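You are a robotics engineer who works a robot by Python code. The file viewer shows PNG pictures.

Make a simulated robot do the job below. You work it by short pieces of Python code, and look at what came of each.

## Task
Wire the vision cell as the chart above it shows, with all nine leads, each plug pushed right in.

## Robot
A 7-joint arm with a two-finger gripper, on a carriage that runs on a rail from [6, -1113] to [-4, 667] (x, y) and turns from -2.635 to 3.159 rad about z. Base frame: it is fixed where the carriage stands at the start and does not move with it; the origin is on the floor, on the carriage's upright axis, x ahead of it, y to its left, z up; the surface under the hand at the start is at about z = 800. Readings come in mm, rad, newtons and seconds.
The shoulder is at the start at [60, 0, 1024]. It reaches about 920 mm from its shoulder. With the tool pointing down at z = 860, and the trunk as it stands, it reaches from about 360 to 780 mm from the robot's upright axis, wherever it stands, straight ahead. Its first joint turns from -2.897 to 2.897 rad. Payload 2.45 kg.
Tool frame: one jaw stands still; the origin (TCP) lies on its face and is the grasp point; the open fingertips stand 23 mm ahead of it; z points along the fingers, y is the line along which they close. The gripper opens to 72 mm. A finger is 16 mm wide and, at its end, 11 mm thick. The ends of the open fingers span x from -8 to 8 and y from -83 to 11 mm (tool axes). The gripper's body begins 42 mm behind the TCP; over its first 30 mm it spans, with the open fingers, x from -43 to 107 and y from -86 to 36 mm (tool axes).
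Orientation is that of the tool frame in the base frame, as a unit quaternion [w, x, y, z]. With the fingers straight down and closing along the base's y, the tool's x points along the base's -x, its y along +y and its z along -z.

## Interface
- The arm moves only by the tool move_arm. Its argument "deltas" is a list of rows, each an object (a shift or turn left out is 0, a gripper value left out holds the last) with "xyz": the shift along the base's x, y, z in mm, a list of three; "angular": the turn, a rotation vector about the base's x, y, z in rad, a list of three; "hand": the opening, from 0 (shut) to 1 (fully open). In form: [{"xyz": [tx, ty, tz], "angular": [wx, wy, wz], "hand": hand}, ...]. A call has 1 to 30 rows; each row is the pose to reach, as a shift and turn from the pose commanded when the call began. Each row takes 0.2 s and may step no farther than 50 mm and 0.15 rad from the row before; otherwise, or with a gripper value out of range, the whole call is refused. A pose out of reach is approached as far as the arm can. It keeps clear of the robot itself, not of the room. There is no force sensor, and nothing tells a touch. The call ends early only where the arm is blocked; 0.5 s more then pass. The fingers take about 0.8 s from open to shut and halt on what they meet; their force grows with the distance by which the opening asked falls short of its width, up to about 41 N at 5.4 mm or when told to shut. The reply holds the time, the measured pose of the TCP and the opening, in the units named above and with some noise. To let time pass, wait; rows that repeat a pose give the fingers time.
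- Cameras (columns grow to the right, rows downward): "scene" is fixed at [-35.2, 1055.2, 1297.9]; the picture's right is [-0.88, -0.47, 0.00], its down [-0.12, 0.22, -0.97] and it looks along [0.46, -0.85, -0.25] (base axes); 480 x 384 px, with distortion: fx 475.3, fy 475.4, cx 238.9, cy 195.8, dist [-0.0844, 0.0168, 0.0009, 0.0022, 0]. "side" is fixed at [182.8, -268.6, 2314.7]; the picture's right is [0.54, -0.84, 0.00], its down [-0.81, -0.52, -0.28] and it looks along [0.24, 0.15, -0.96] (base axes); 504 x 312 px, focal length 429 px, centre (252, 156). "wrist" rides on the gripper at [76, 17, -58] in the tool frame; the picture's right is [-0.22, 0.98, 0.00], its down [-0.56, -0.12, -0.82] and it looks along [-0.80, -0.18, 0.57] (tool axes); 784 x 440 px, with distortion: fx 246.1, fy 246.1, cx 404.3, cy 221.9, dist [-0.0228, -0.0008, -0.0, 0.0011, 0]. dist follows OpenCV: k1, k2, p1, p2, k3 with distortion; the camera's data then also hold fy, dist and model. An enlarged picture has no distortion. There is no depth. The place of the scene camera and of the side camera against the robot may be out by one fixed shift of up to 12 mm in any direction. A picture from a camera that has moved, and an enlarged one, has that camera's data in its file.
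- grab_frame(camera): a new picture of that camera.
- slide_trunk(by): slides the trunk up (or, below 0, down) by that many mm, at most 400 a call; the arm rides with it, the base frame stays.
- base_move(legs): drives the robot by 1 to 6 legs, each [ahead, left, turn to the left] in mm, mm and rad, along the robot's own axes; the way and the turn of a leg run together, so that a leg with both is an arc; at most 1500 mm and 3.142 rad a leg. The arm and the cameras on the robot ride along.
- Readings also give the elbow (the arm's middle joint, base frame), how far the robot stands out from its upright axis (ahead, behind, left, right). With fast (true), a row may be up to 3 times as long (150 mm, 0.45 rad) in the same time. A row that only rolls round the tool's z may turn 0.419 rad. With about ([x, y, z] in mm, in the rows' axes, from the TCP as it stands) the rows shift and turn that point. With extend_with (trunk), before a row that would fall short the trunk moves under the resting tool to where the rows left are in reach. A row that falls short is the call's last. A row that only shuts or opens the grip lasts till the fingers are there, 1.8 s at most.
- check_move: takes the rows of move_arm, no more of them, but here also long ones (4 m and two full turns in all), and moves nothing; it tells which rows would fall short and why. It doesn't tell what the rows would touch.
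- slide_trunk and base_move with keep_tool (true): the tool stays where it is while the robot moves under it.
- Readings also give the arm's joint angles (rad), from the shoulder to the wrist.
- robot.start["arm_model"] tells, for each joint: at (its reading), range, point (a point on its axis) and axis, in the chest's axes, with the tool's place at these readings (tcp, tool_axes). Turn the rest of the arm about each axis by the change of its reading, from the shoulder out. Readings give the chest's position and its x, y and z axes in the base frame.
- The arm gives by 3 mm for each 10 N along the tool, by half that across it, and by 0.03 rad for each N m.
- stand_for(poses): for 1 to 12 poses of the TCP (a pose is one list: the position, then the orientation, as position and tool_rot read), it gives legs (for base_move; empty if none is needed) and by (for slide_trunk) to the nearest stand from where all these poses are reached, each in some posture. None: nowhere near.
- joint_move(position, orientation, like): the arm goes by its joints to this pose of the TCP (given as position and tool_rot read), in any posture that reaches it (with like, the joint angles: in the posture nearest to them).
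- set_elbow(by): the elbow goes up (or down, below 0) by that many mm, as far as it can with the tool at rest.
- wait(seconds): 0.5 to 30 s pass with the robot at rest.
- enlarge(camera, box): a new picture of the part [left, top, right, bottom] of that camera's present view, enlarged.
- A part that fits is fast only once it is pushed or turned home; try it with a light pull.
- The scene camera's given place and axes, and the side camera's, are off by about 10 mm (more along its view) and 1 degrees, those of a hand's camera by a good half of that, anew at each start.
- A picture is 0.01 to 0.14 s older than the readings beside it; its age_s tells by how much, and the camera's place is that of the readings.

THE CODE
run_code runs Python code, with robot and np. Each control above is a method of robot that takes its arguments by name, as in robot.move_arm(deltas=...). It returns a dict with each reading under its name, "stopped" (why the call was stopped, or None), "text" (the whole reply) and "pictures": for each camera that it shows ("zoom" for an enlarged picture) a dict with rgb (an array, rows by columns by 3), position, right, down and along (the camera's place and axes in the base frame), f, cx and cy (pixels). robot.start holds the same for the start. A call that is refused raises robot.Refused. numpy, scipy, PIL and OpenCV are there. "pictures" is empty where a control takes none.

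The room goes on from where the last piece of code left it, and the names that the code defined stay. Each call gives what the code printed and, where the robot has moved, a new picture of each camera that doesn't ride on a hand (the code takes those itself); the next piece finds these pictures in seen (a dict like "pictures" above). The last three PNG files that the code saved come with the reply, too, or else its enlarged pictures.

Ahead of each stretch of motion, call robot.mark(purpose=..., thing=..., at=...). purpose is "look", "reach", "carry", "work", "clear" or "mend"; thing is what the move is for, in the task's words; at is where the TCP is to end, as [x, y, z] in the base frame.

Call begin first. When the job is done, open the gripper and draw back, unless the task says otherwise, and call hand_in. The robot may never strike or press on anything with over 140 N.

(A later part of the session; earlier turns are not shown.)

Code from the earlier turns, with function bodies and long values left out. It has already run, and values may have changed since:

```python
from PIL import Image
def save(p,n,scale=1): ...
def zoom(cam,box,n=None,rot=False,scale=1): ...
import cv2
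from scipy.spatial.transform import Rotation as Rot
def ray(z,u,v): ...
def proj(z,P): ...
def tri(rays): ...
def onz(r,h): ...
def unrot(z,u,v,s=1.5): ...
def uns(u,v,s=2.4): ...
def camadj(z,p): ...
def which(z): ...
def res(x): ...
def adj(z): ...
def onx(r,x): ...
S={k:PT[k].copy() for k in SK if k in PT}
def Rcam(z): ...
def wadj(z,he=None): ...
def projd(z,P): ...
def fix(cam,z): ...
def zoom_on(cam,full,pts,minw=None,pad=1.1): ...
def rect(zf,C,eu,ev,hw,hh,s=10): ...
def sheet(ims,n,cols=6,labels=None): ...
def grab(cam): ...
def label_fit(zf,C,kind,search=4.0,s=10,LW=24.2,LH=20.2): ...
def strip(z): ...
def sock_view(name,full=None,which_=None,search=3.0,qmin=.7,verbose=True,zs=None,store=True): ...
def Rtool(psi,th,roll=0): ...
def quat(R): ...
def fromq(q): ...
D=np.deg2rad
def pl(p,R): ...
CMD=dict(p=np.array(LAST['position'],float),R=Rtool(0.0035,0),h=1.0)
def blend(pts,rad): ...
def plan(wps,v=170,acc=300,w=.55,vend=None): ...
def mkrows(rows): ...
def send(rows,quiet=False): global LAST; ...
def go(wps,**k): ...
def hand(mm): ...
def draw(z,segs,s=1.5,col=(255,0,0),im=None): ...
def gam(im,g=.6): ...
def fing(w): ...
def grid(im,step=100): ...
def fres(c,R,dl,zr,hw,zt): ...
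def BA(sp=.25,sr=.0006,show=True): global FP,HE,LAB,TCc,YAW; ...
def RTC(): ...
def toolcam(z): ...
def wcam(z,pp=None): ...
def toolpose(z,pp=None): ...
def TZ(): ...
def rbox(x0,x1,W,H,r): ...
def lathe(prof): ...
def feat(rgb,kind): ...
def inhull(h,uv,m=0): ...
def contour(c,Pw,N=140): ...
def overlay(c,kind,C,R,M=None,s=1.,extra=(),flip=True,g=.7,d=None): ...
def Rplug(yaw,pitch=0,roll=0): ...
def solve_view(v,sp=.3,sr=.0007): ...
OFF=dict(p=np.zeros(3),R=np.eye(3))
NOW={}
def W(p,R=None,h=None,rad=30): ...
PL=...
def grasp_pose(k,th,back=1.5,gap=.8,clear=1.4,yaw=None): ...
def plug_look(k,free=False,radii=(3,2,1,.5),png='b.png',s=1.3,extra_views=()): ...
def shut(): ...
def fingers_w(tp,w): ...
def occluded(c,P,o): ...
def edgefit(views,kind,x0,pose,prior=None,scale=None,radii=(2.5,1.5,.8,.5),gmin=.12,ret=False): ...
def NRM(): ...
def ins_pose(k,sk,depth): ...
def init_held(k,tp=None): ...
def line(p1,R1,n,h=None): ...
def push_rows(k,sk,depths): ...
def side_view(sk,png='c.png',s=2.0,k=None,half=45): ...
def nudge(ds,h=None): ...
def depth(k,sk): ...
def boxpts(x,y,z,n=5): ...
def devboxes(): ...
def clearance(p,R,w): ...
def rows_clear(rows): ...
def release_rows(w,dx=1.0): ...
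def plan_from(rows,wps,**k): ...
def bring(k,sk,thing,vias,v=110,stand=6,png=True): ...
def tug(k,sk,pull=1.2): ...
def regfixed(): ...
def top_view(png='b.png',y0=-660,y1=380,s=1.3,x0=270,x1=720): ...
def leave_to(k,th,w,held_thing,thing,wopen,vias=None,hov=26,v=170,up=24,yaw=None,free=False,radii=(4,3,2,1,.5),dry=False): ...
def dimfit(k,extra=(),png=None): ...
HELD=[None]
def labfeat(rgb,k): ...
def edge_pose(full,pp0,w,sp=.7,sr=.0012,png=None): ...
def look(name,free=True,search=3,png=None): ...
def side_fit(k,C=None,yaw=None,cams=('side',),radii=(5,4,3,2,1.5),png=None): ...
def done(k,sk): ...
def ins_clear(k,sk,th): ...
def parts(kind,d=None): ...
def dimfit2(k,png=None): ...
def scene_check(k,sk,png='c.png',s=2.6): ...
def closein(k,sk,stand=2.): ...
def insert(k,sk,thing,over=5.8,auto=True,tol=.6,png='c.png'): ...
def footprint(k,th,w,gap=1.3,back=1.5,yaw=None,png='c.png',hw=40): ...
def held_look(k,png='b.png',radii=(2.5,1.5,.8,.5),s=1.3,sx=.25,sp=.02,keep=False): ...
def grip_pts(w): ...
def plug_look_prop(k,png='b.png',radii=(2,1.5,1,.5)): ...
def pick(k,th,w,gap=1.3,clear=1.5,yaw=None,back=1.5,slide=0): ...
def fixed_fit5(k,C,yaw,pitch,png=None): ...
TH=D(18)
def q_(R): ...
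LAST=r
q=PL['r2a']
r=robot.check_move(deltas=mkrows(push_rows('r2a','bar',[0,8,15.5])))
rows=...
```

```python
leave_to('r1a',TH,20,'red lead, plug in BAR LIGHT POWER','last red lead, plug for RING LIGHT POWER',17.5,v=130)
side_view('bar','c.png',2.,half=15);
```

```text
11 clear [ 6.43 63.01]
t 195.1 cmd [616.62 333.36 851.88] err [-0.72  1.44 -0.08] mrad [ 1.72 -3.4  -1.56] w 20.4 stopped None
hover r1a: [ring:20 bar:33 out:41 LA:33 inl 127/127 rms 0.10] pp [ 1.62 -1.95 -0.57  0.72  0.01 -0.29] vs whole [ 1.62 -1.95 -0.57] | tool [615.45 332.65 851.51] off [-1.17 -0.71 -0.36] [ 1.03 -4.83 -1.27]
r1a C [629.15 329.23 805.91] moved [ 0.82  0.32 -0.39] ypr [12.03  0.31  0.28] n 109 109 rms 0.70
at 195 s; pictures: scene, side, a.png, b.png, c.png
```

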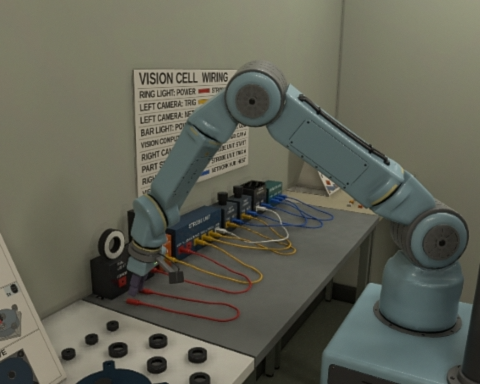

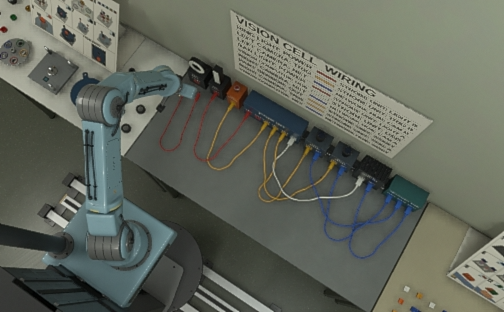

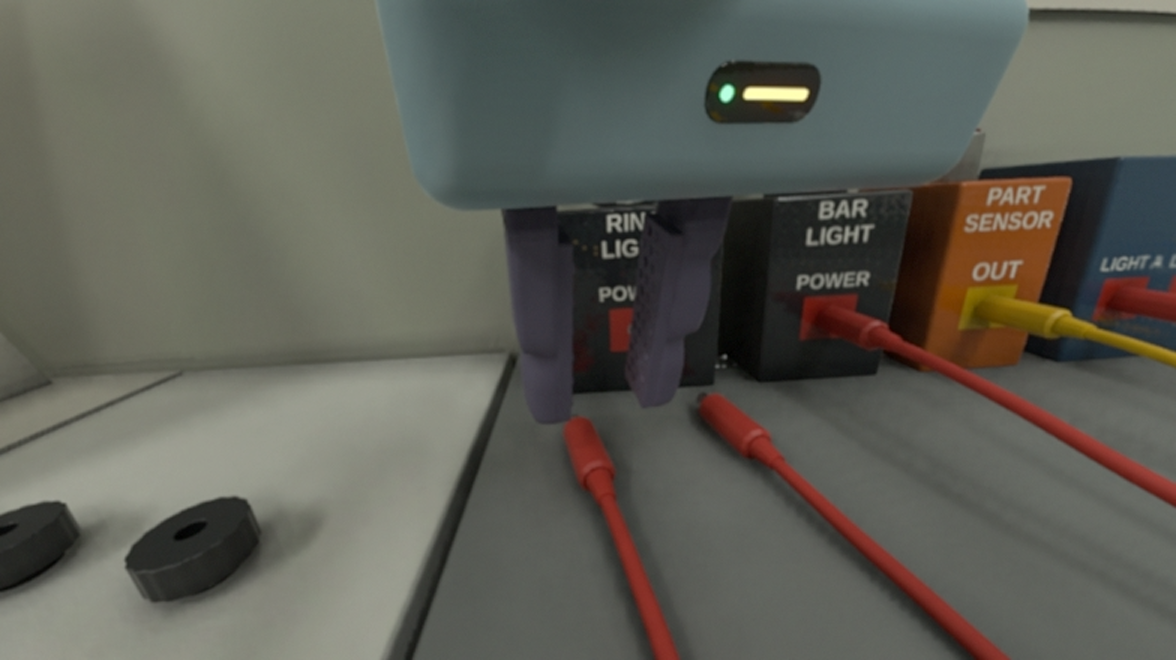

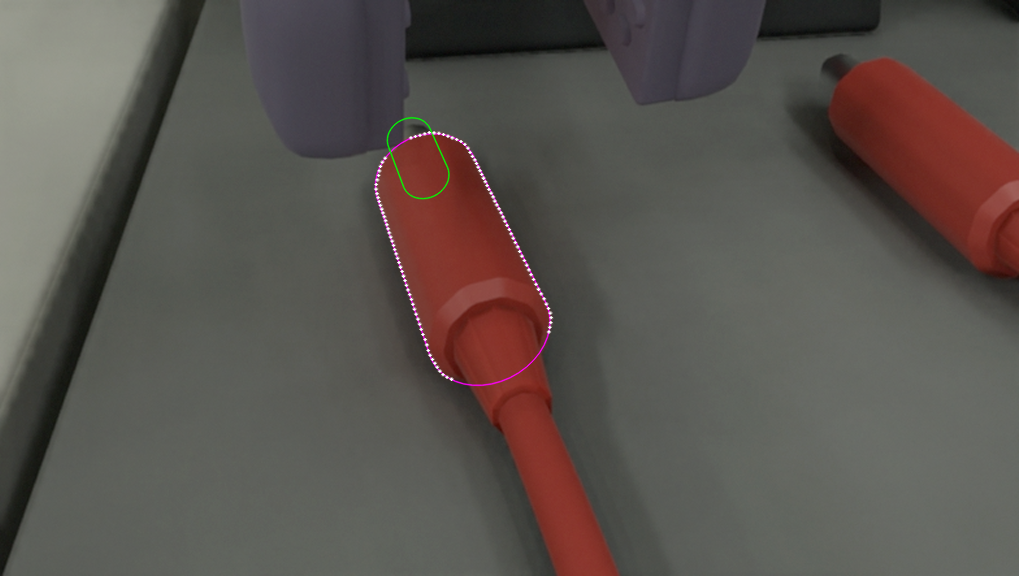

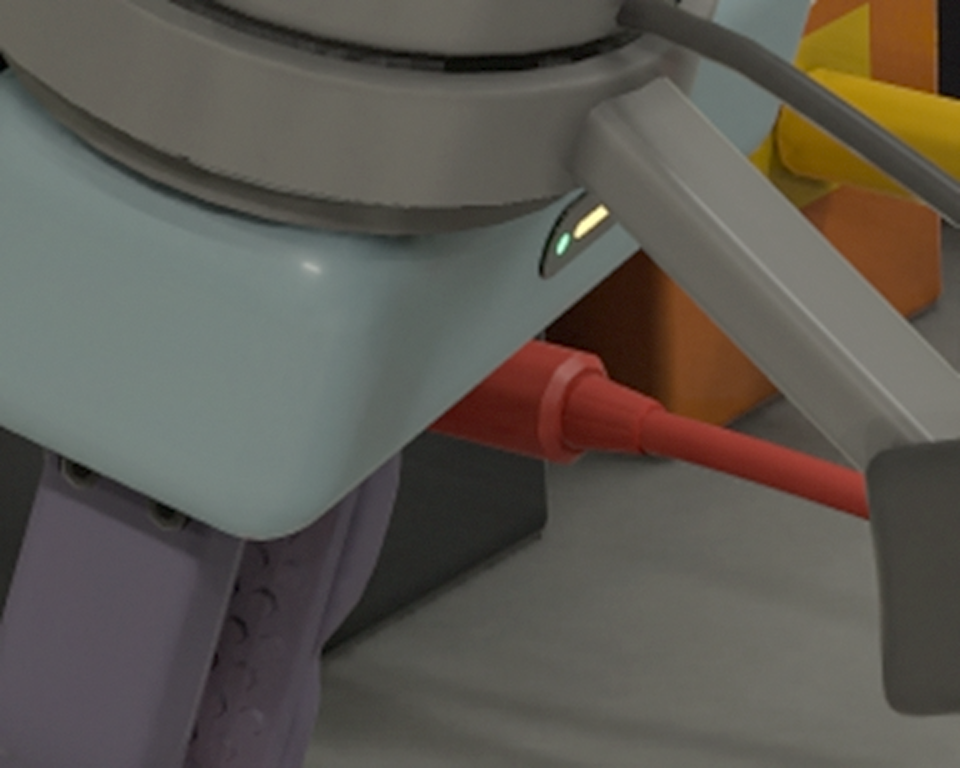

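```python
PL['r1a']['C'][2]=806.1
pick('r1a',TH,20,gap=1.4,clear=1.5)
held_look('r1a',png='b.png',keep=True);
```

```text
clear [24.36 38.6 ]
t 197.1 cmd [620.94 335.51 826.51] err [-0.34  1.69 -0.01] mrad [3.48 0.77 0.22] w 10.3 stopped None
grip r1a: [bar:34 out:33 LA:18 inl 85/85 rms 0.15] pp [ 0.77 -2.71  1.41 -0.56 -0.69  0.47] vs whole [ 0.77 -2.71  1.41] | tool [619.93 336.19 826.41] off [-1.01  0.68 -0.09] [3.03 1.32 1.49]
g0 [-1.03 -5.15 21.62] tips over table 1.8
r1a held g [-0.65 -5.21 21.31] shift [-0.45 -0.06  0.18] deg [ 0.11 -0.78 -0.  ] n 64 49 rms 1.14 | ypr [12.3  -0.46  0.18] tip [651.39 337.76 806.1 ]
at 197 s; pictures: scene, side, b.png
```

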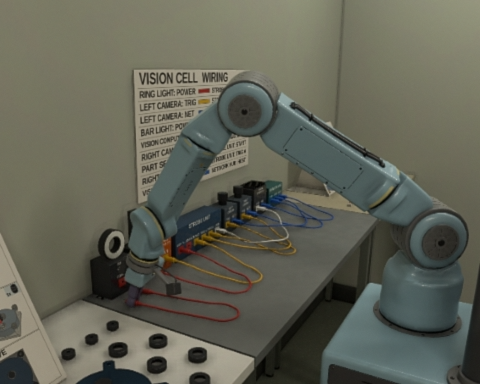

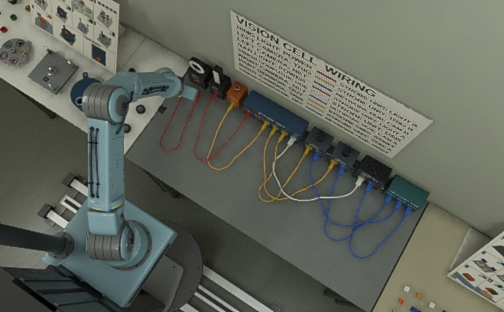

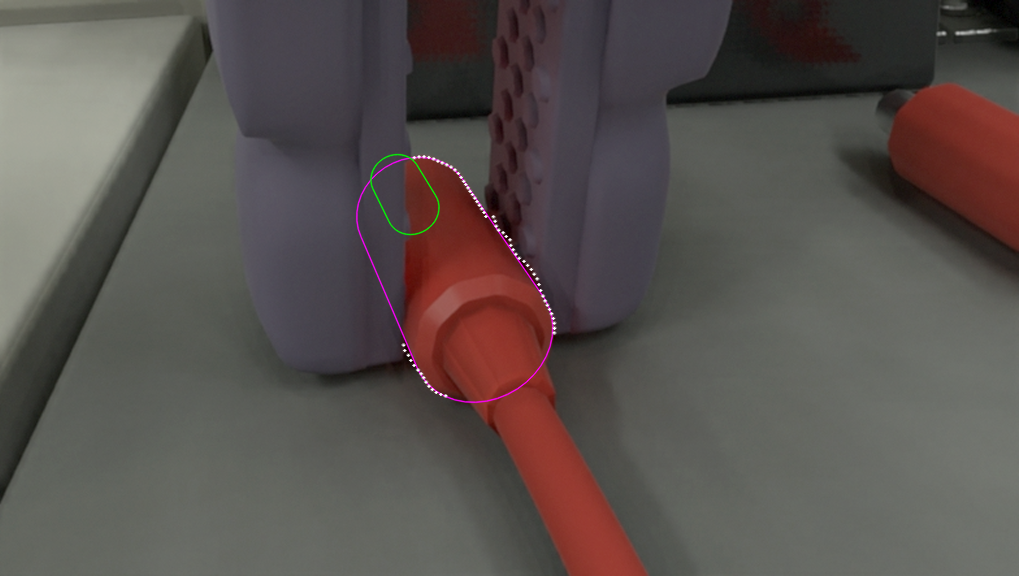

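```python
q=PL['r1a'];q['Rg0']=q['Rg0']@Rplug(0,D(.45),0);q['Rg']=q['Rg0'].copy();q['g']=q['g0'].copy()
print(Rot.from_matrix(NOW['R']@q['Rg0']).as_euler('ZYX',degrees=True))
bring('r1a','ring','last red lead, plug for RING LIGHT POWER',lambda p,R:[(CMD['p']+[1,-3,17],None,None,10),W(p+[-14,2,0],R,None,10)],v=70,stand=5)
scene_check('r1a','ring')
```

```text
[12.18 -0.18  0.19]
7 clear [20.78 41.33]
t 198.9 cmd [646.18 308.76 852.84] err [ 0.02  0.84 -0.74] mrad [ 4.37 -2.72 -1.5 ] w 10.7 stopped None
pre ring: [ring:3 bar:33 out:40 LA:30 LB:26 START:26 TA:21 inl 179/179 rms 0.13] pp [-0.2  -1.76  1.12  1.44 -0.29  0.36] vs whole [-0.2  -1.76  1.12] | tool [645.66 309.23 852.17] off [-0.52  0.47 -0.67] [ 4.91 -4.02 -0.5 ]
r1a held g [-0.78 -5.05 21.15] shift [-0.15  0.1   0.24] deg [0.02 0.   0.  ] n 49 39 rms 1.07 | ypr [ 0.34 -0.04  0.22] tip [676.78 304.43 832.19]
tip - socket [-4.51  1.36 -0.11]
scene shift [] px/mm 2.52
at 199 s; pictures: scene, side, a.png, b.png, c.png
```

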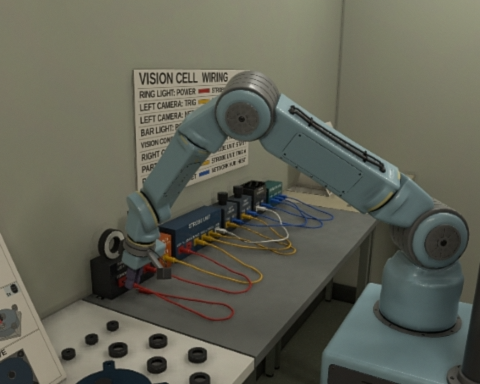

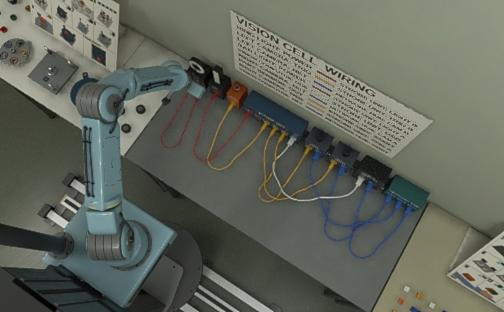

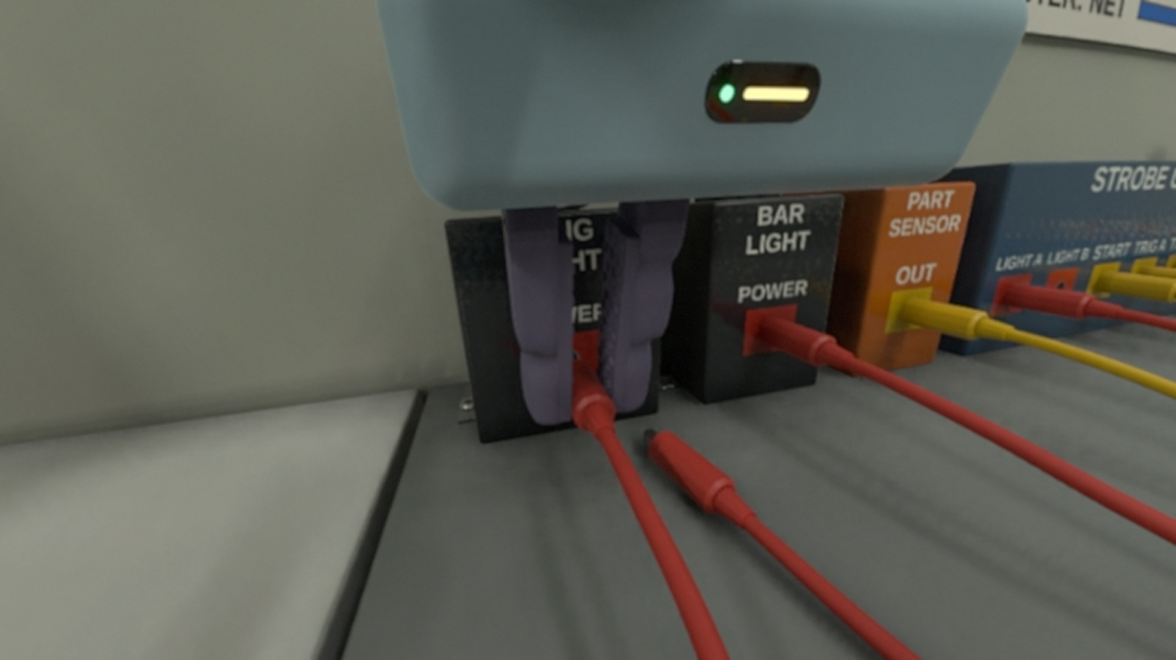

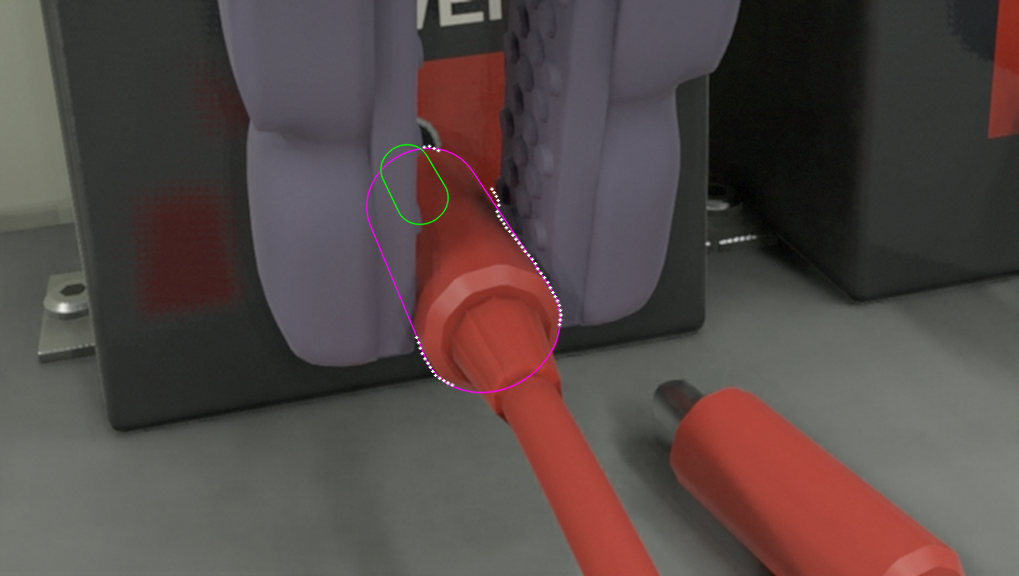

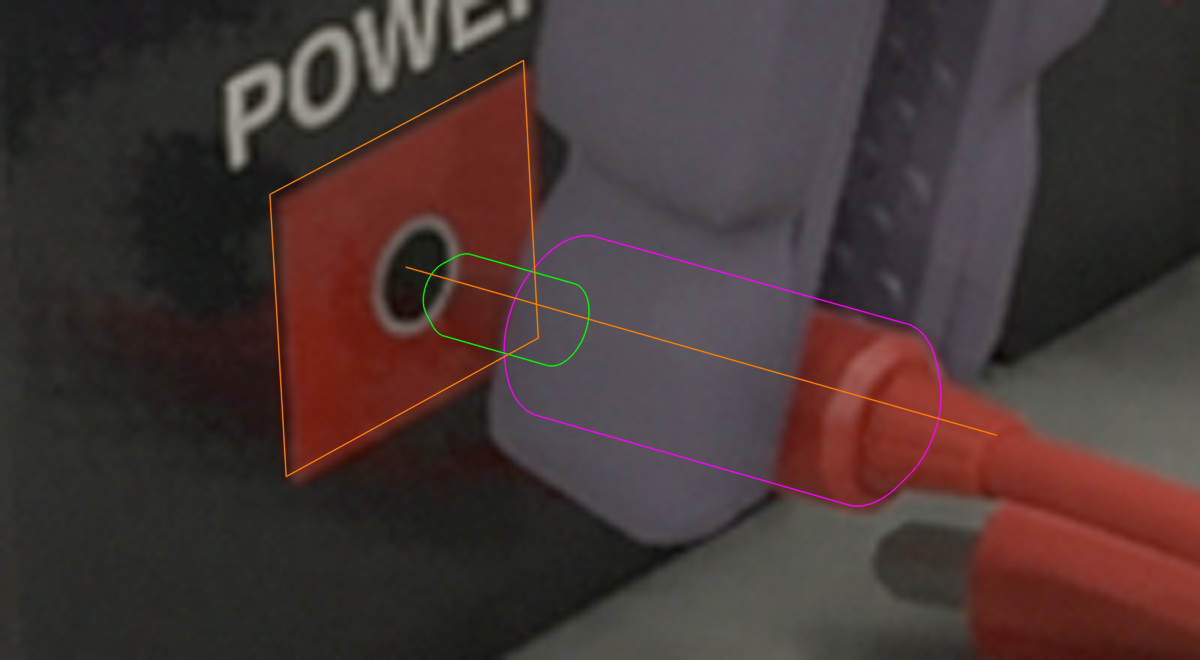

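```python
z=zoom_on('wrist',NOW['full'],S['ring']+np.array([[0,b,c] for b in(-14,6) for c in (-4,12)]),pad=1.)
c=wcam(z,NOW['pp']);c['rgb']=gam(c['rgb'],.6)
t=np.linspace(0,2*np.pi,60);ey=np.array([-YAW,1,0])
segs=[S['ring']+np.outer(np.cos(t),ey)*r+np.outer(np.sin(t),[0,0,1])*r for r in(3.75,)]+[S['ring']+np.array([[0,12.05,10.05],[0,-12.05,10.05],[0,-12.05,-10.05],[0,12.05,-10.05],[0,12.05,10.05]])]
Image.fromarray(np.ascontiguousarray(draw(c,segs,1.5)[::-1,::-1])).save('a.png')
```

```text
at 199 s; pictures: a.png
```

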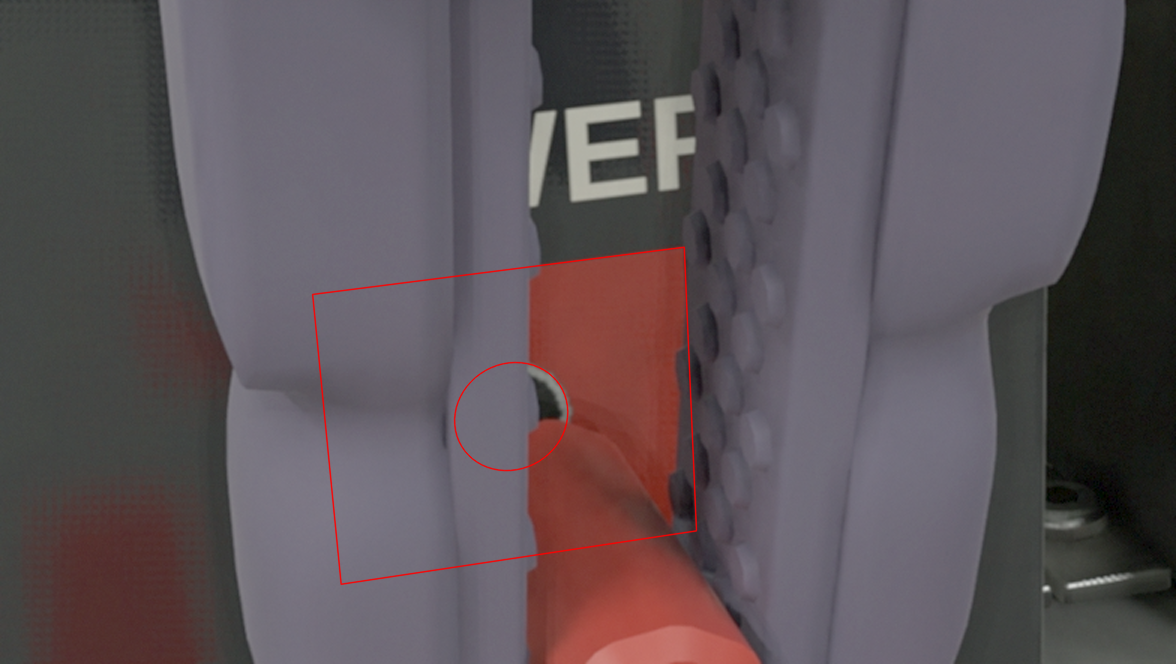

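```python
insert('r1a','ring','last red lead, plug for RING LIGHT POWER',over=5.2)
```

```text
t 200.5 cmd [665.89 307.59 852.9 ] err [-5.39  3.01 -1.7 ] mrad [ 3.51  4.23 -9.16] w 10.7 stopped None
in ring: [ring:3 bar:33 out:39 LA:29 LB:26 START:26 TA:14 inl 170/170 rms 0.10] pp [ 0.86 -0.95 -0.22  0.26  0.04  1.27] vs whole [ 0.86 -0.95 -0.22] | tool [659.57 308.74 852.86] off [-6.32  1.16 -0.04] [ 4.1   2.78 -7.74]
depth 9.38 lat 0.37 up 0.18 give [-5.79  0.69  0.63]
NOT PULLED
at 201 s; pictures: scene, side, c.png
```

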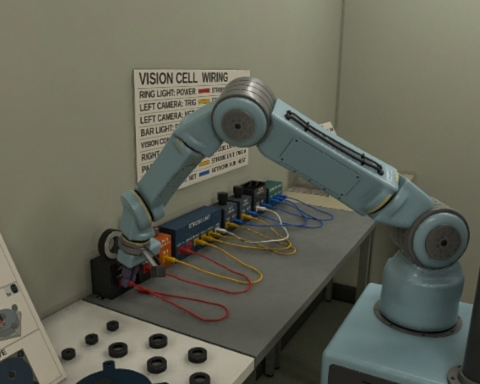

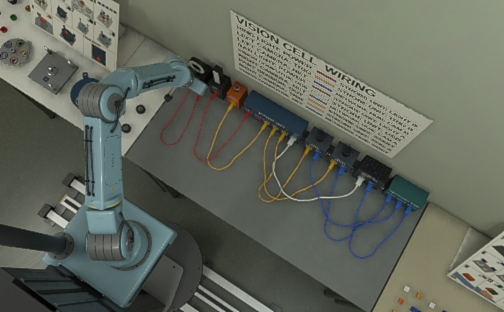

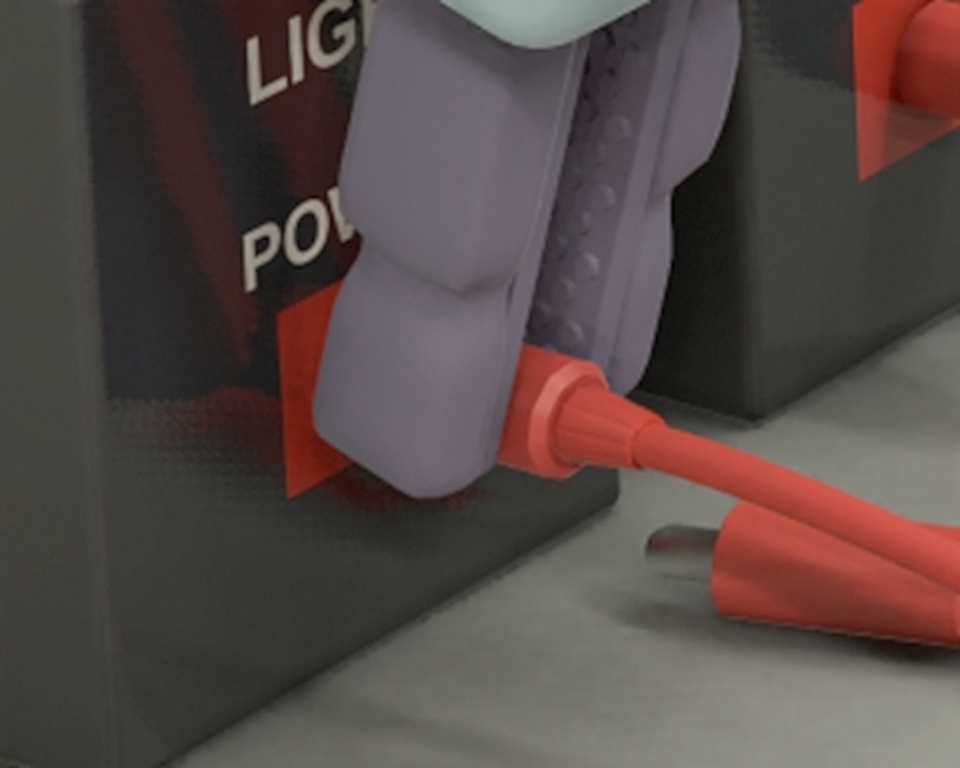

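```python
def axial(sks,png='a.png',s=18,n=3):
    out=[]
    for sk in sks:
        acc=[]
        for i in range(n):
            f=grab('scene');z=zoom_on('scene',f,S[sk]+[-20,0,0]+np.array([[a,0,b] for a in(-28,28) for b in(-14,14)]),minw=40)
            c=adj(z);acc.append(rect(c,S[sk]-NRM()*18,-NRM(),(0,0,-1),32,12,s).astype(float))
        im=gam(np.mean(acc,0).astype(np.uint8),.7).copy()
        for d in(0,28,41):
            u=int(round((d-18+32)*s));im[:30,u]=255;im[-30:,u]=255
        cs=S[sk]+np.array([[0,12.05,10.05],[0,-12.05,10.05],[0,-12.05,-10.05],[0,12.05,-10.05]])+np.outer([12.05,-12.05,-12.05,12.05],[-YAW,0,0])
        ey=np.array([-YAW,1,0]);P=[]
        for p in cs:
            d=p-c['position'];X=c['position']+d*((S[sk]-c['position'])@ey/(d@ey));P.append([((X-S[sk])@-NRM()-18+32)*s,(S[sk][2]-X[2]+12)*s])
        cv2.polylines(im,[np.round(P).astype(np.int32)],True,(0,255,0),1)
        cv2.putText(im,sk,(5,20),0,.7,(255,255,255),2);out.append(im)
    Image.fromarray(np.concatenate(out,0)).save(png)
axial(['ring','bar','LA'],s=15)
```

```text
at 201 s; pictures: a.png
```

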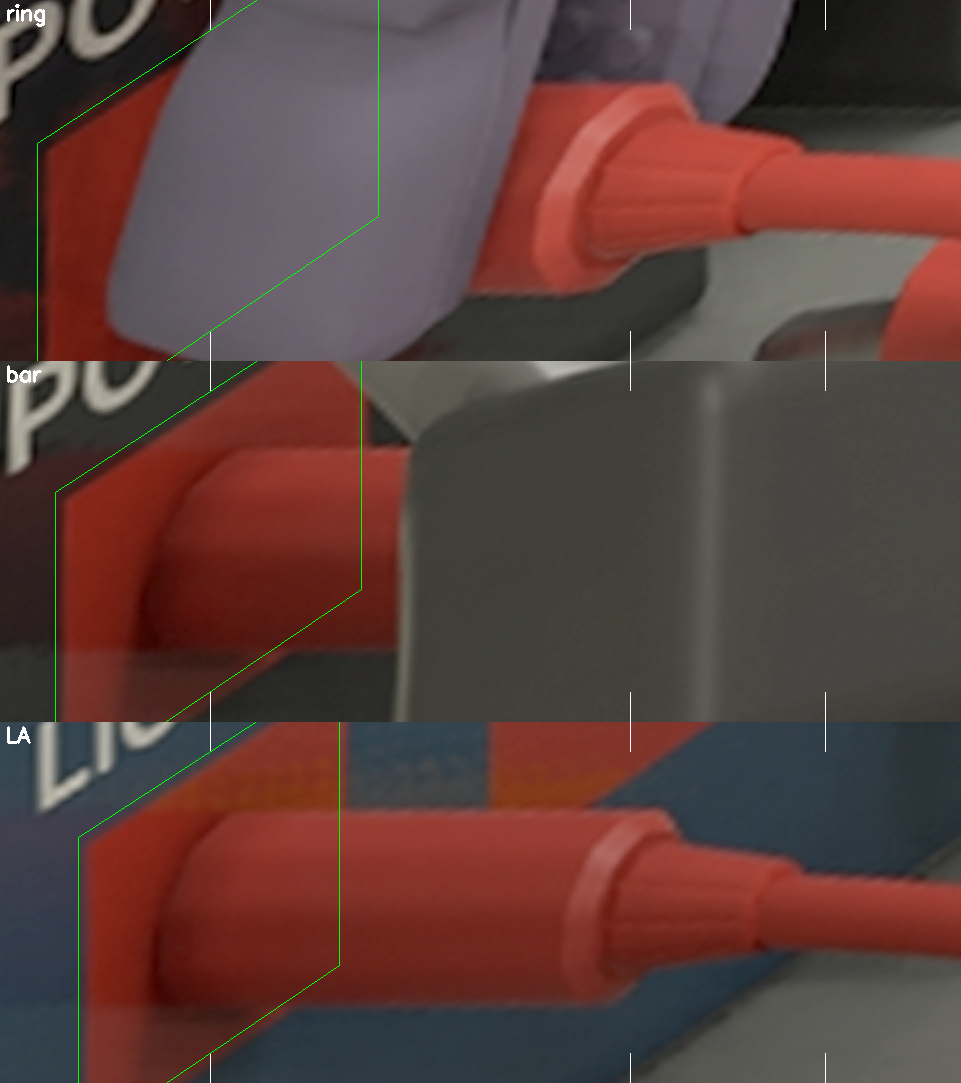

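```python
tug('r1a','ring')
done('r1a','ring');HELD[0]='r1a'
z=zoom_on('wrist',NOW['full'],np.array([650,274,806])+np.array([[a,b,c] for a in(-45,30) for b in(-25,25) for c in (-6,20)]),pad=1.)
Image.fromarray(np.ascontiguousarray(cv2.resize(gam(z['rgb'],.7),None,fx=1.4,fy=1.4,interpolation=cv2.INTER_CUBIC)[::-1,::-1])).save('a.png')
side_view('ring','c.png',2.,half=45);
```

```text
t 201.2 cmd [658.9  307.55 852.9 ] err [ 1.3   2.95 -2.1 ] mrad [  2.95 -11.88  -5.17] w 10.7 stopped None
pull ring: [ring:3 bar:34 out:40 LA:29 LB:26 START:26 TA:11 inl 169/169 rms 0.13] pp [ 0.9  -1.07 -0.01 -0.51 -0.1  -0.6 ] vs whole [ 0.9  -1.07 -0.01] | tool [659.23 308.62 852.57] off [ 0.33  1.06 -0.34] [  3.69 -10.5   -2.96]
depth 9.33 lat 0.38 up 0.30 give [0.86 0.6  0.33]
HOLDS -0.05
at 201 s; pictures: scene, side, a.png, c.png
```

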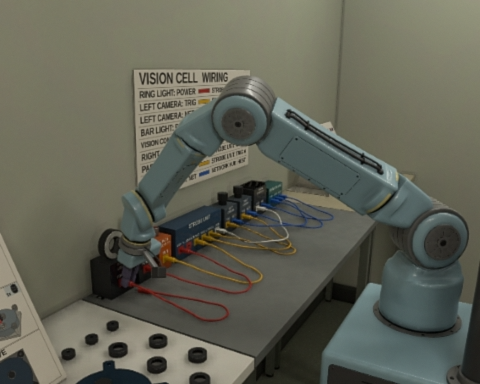

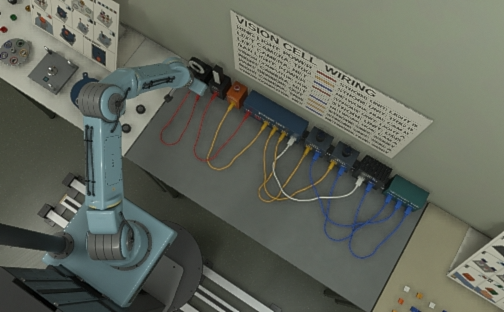

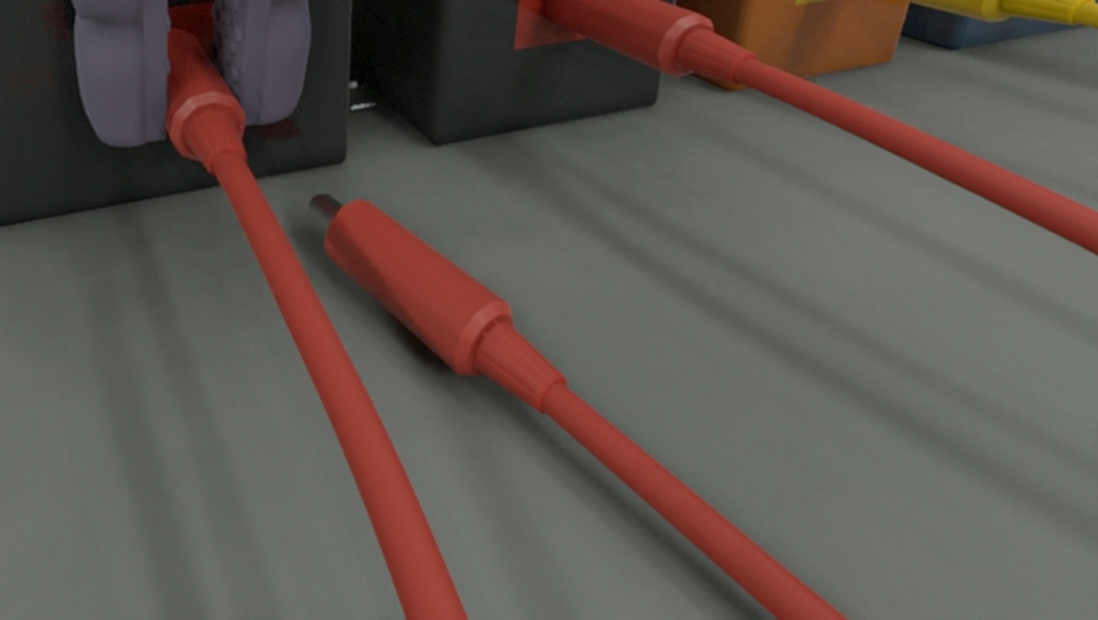

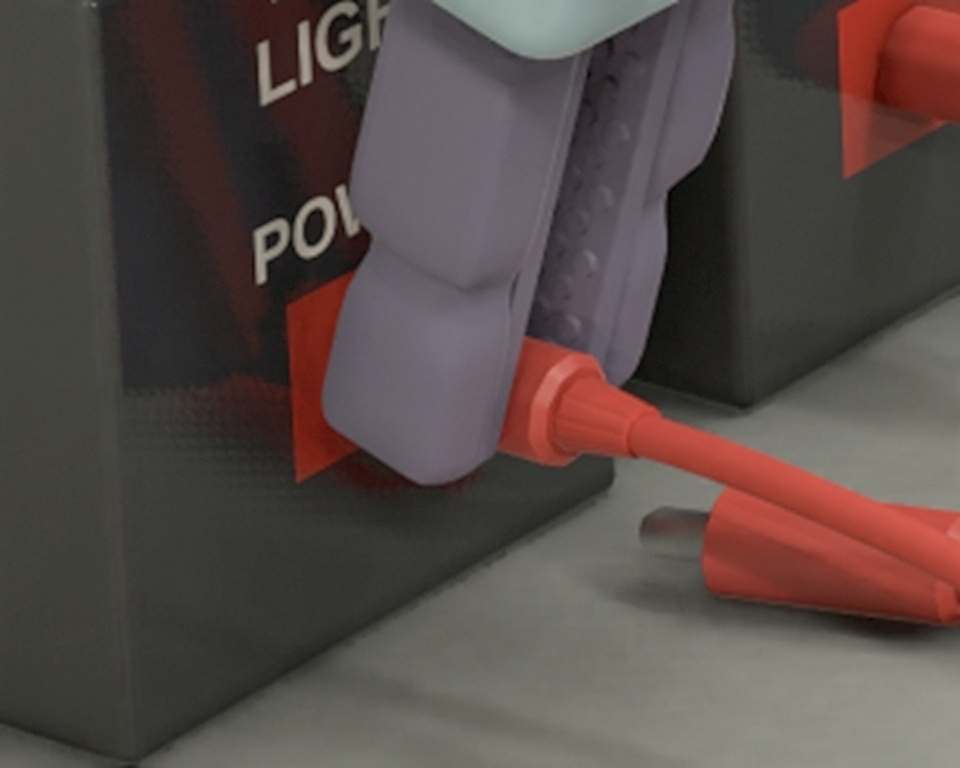

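```python
c=wcam(NOW['full'],NOW['pp'])
# first guess from the picture
zc=wcam(z,NOW['pp']);H_,W_=zc['rgb'].shape[:2]
def ray(u,v,zz):
    u=W_-1-u/1.4;v=H_-1-v/1.4;d=zc['along']+(u-zc['cx'])/zc['f']*zc['right']+(v-zc['cy'])/zc['f']*zc['down'];return zc['position']+d*(zz-zc['position'][2])/d[2]
print(ray(348,222,806.2),ray(490,343,809),ray(490,343,812))
```

```text
[657.89 277.43 806.2 ] [627.05 272.41 809.  ] [624.66 274.48 812.  ]
at 201 s; pictures: none, as the robot has not moved
```

```python
k='r1b';q=PL[k]
q.update(C=np.array([642.5,275.,808.]),yaw=D(9),pitch=D(-7),roll=0)
print(Rplug(0,D(-7))[:,0])
plug_look(k,free=True,radii=(4,3,2,1,.5),png='a.png')
plug_look_prop(k,png='b.png')
print(q['C'],np.rad2deg([q['yaw'],q['pitch']]))
```

```text
[ 0.99  0.   -0.12]
r1b C [642.16 275.   806.89] moved [-0.34  0.   -1.11] ypr [14.29 -1.17  0.  ] n 119 119 rms 0.88
r1b C [642.38 274.92 806.73] moved [ 0.22 -0.09 -0.16] yp [14.01 -1.49] 0.09070141089806219 119 115 rms 0.81
[642.38 274.92 806.73] [14.01 -1.49]
at 201 s; pictures: a.png, b.png
```

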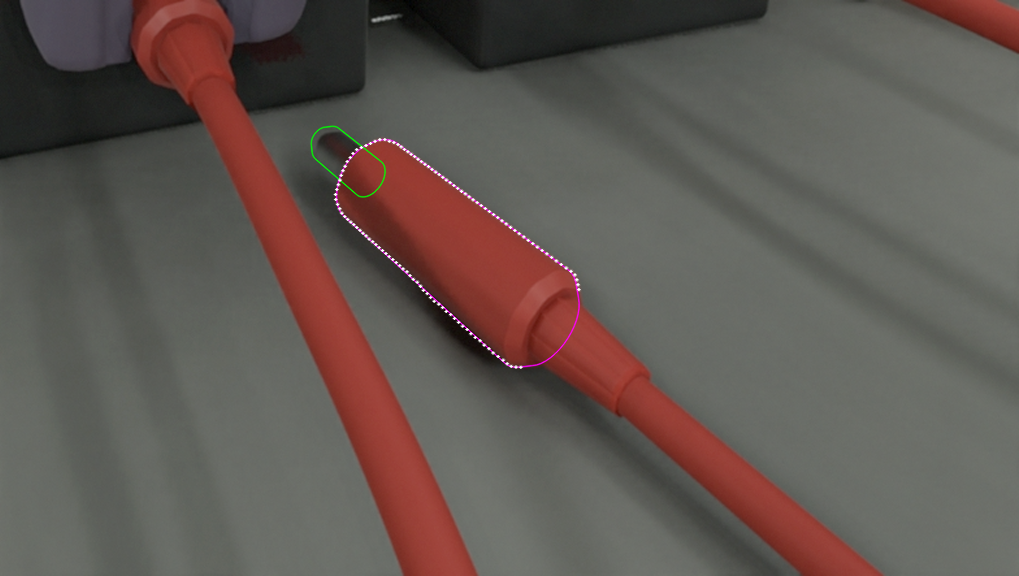

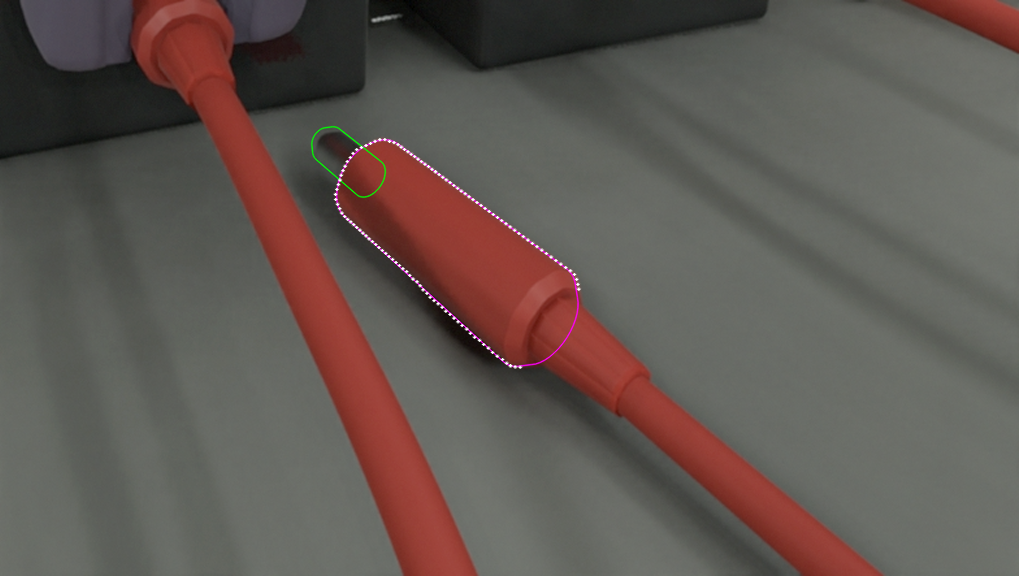

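```python
HELD[0]=None
q=PL['r1b'];q['C'][2]=806.4;q['pitch']=0
p,R=grasp_pose('r1b',TH,gap=1.4);print(p,clearance(p,R,19))
rows=leave_to('r1b',TH,19,'last red lead, plug in RING LIGHT POWER','last red lead, plug for STROBE UNIT LIGHT B',17.5,v=90,dry=True)
for pp_,R_,h in rows:
    P=pp_+OFF['p'];print(P,'fixed outer tip',P+R_@[8,11,23],P+R_@[-8,11,23],'moving inner',(P+R_@[8,-h*72,23])[1].round(1))
```

```text
[632.94 280.19 826.04] (np.float64(9.898429011078065), np.float64(38.497314009189154))
9 clear [ 6.41 64.5 ]
[659.37 308.33 852.23] fixed outer tip [658.51 319.2  827.84] [673.79 319.3  832.59] moving inner 290.7
[659.37 309.23 852.23] fixed outer tip [658.5  320.1  827.84] [673.78 320.2  832.58] moving inner 291.6
[657.98 309.23 855.95] fixed outer tip [657.11 320.1  831.55] [672.39 320.2  836.3 ] moving inner 291.6
[653.6  308.94 867.  ] fixed outer tip [652.73 319.82 842.61] [668.01 319.91 847.36] moving inner 291.3
[646.43 303.18 873.68] fixed outer tip [644.94 314.   849.29] [660.18 315.03 854.07] moving inner 285.2
[640.48 295.08 871.6 ] fixed outer tip [637.95 305.71 847.21] [652.98 308.32 852.04] moving inner 276.6
[634.89 287.09 864.62] fixed outer tip [631.64 297.52 840.23] [646.42 301.24 845.1 ] moving inner 268.4
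[630.6  280.95 855.38] fixed outer tip [627.34 291.38 831.  ] [642.12 295.1  835.87] moving inner 262.3
[629.37 279.19 852.04] fixed outer tip [626.11 289.62 827.66] [640.9  293.34 832.52] moving inner 260.5
at 201 s; pictures: none, as the robot has not moved
```

```python
leave_to('r1b',TH,19,'last red lead, plug in RING LIGHT POWER','last red lead, plug for STROBE UNIT LIGHT B',17.5,v=90,free=True,radii=(3,2,1,.5))
footprint('r1b',TH,19)
```

```text
9 clear [ 6.41 64.5 ]
t 203.8 cmd [629.89 278.72 852.71] err [-0.69  1.38 -0.81] mrad [ 4.3  -1.67  0.59] w 19.4 stopped None
hover r1b: [ring:12 bar:30 out:37 LA:38 LB:15 inl 132/132 rms 0.10] pp [-0.57 -0.75 -0.35 -0.74  0.28 -0.38] vs whole [-0.57 -0.75 -0.35] | tool [629.22 279.38 852.65] off [-0.67  0.66 -0.06] [ 4.71 -4.51  1.75]
r1b C [644.39 274.29 805.09] moved [ 2.01 -0.62 -1.31] ypr [16.57  2.37  0.  ] n 116 106 rms 0.75
at 204 s; pictures: scene, side, a.png, b.png, c.png
```

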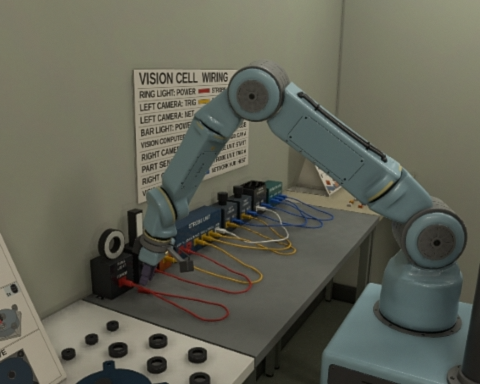

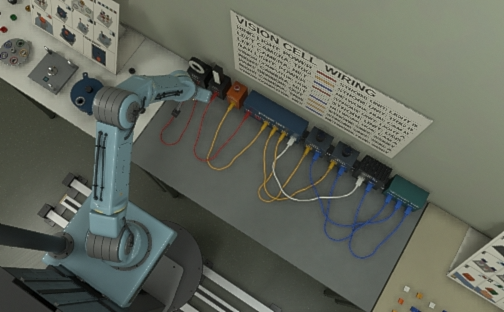

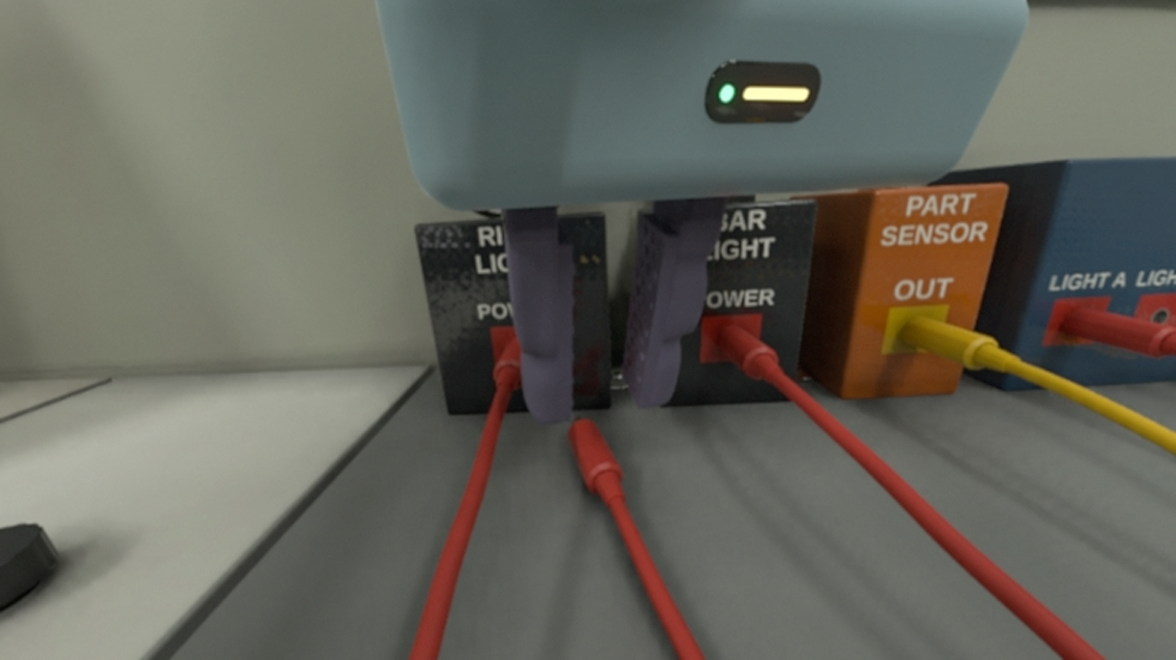

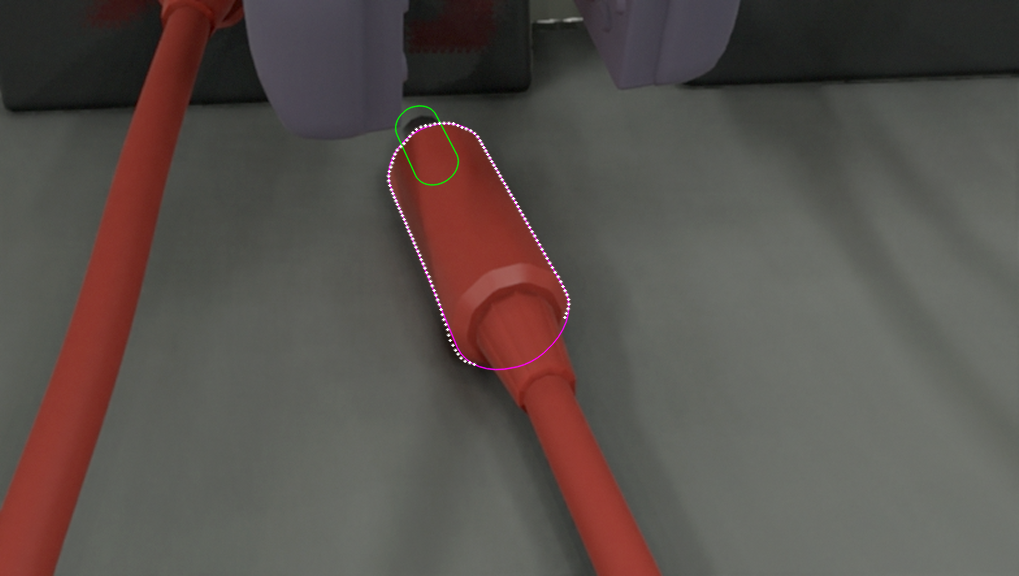

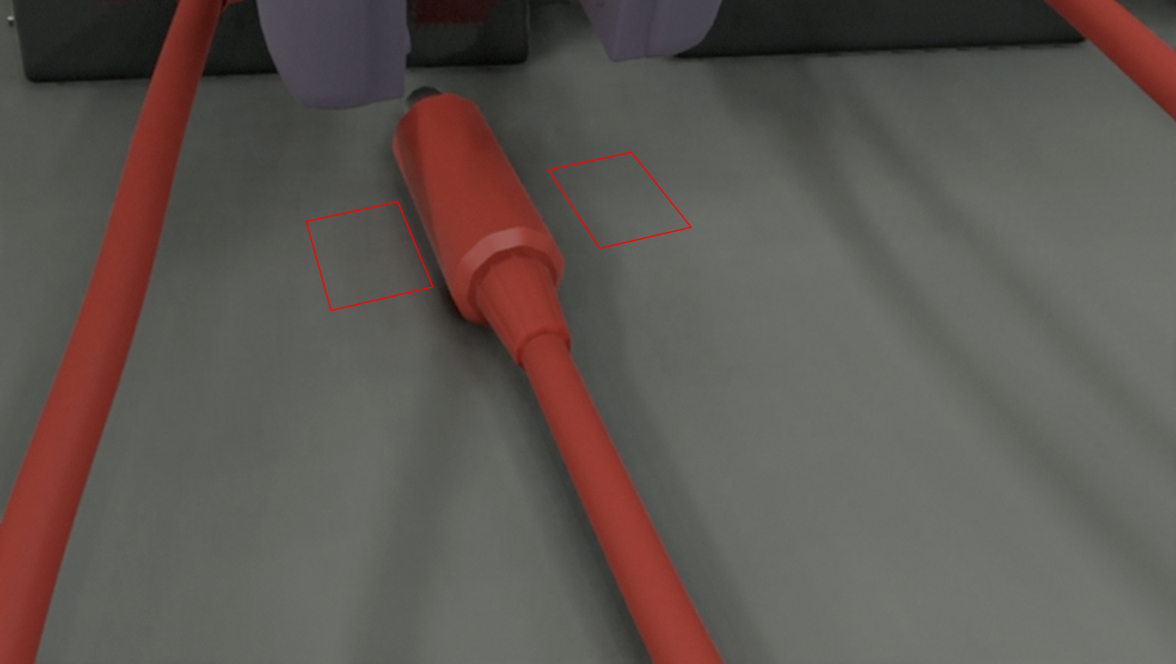

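```python
q=PL['r1b'];q.update(C=np.array([642.8,274.8,806.3]),yaw=D(15),pitch=0)
plug_look('r1b',free=False,radii=(2,1,.5),png='a.png')
q['C'][2]=806.2
print(clearance(*grasp_pose('r1b',TH,gap=1.4),19))
assert abs(np.rad2deg(q['yaw'])-15)<3 and np.linalg.norm(q['C'][:2]-[642.5,275])<2
pick('r1b',TH,19,gap=1.4,clear=1.5)
held_look('r1b',png='b.png',keep=True,sp=.008);
```

```text
r1b C [643.03 274.35 806.13] moved [ 0.23 -0.45 -0.17] ypr [15.72  0.61 -0.28] n 115 113 rms 1.08
(np.float64(8.173572091096503), np.float64(38.497314009189154))
clear [ 8.2 38.6]
t 205.8 cmd [634.01 278.66 826.21] err [-0.71  1.84 -0.61] mrad [ 2.64 -2.69 -4.83] w 10.2 stopped None
grip r1b: [ring:9 bar:37 out:36 LA:26 inl 108/108 rms 0.14] pp [ 0.03 -1.46 -0.85 -0.3   0.34 -1.12] vs whole [ 0.03 -1.46 -0.85] | tool [633.73 279.13 826.29] off [-0.28  0.47  0.08] [ 3.56 -2.17 -3.74]
g0 [-1.17 -5.1  21.48] tips over table 1.6
r1b held g [-0.86 -5.15 20.74] shift [-0.52 -0.05  0.62] deg [-0.07  0.91 -0.  ] n 63 54 rms 0.90 | ypr [15.34  1.52 -0.03] tip [665.15 282.41 807.45]
at 206 s; pictures: scene, side, a.png, b.png
```

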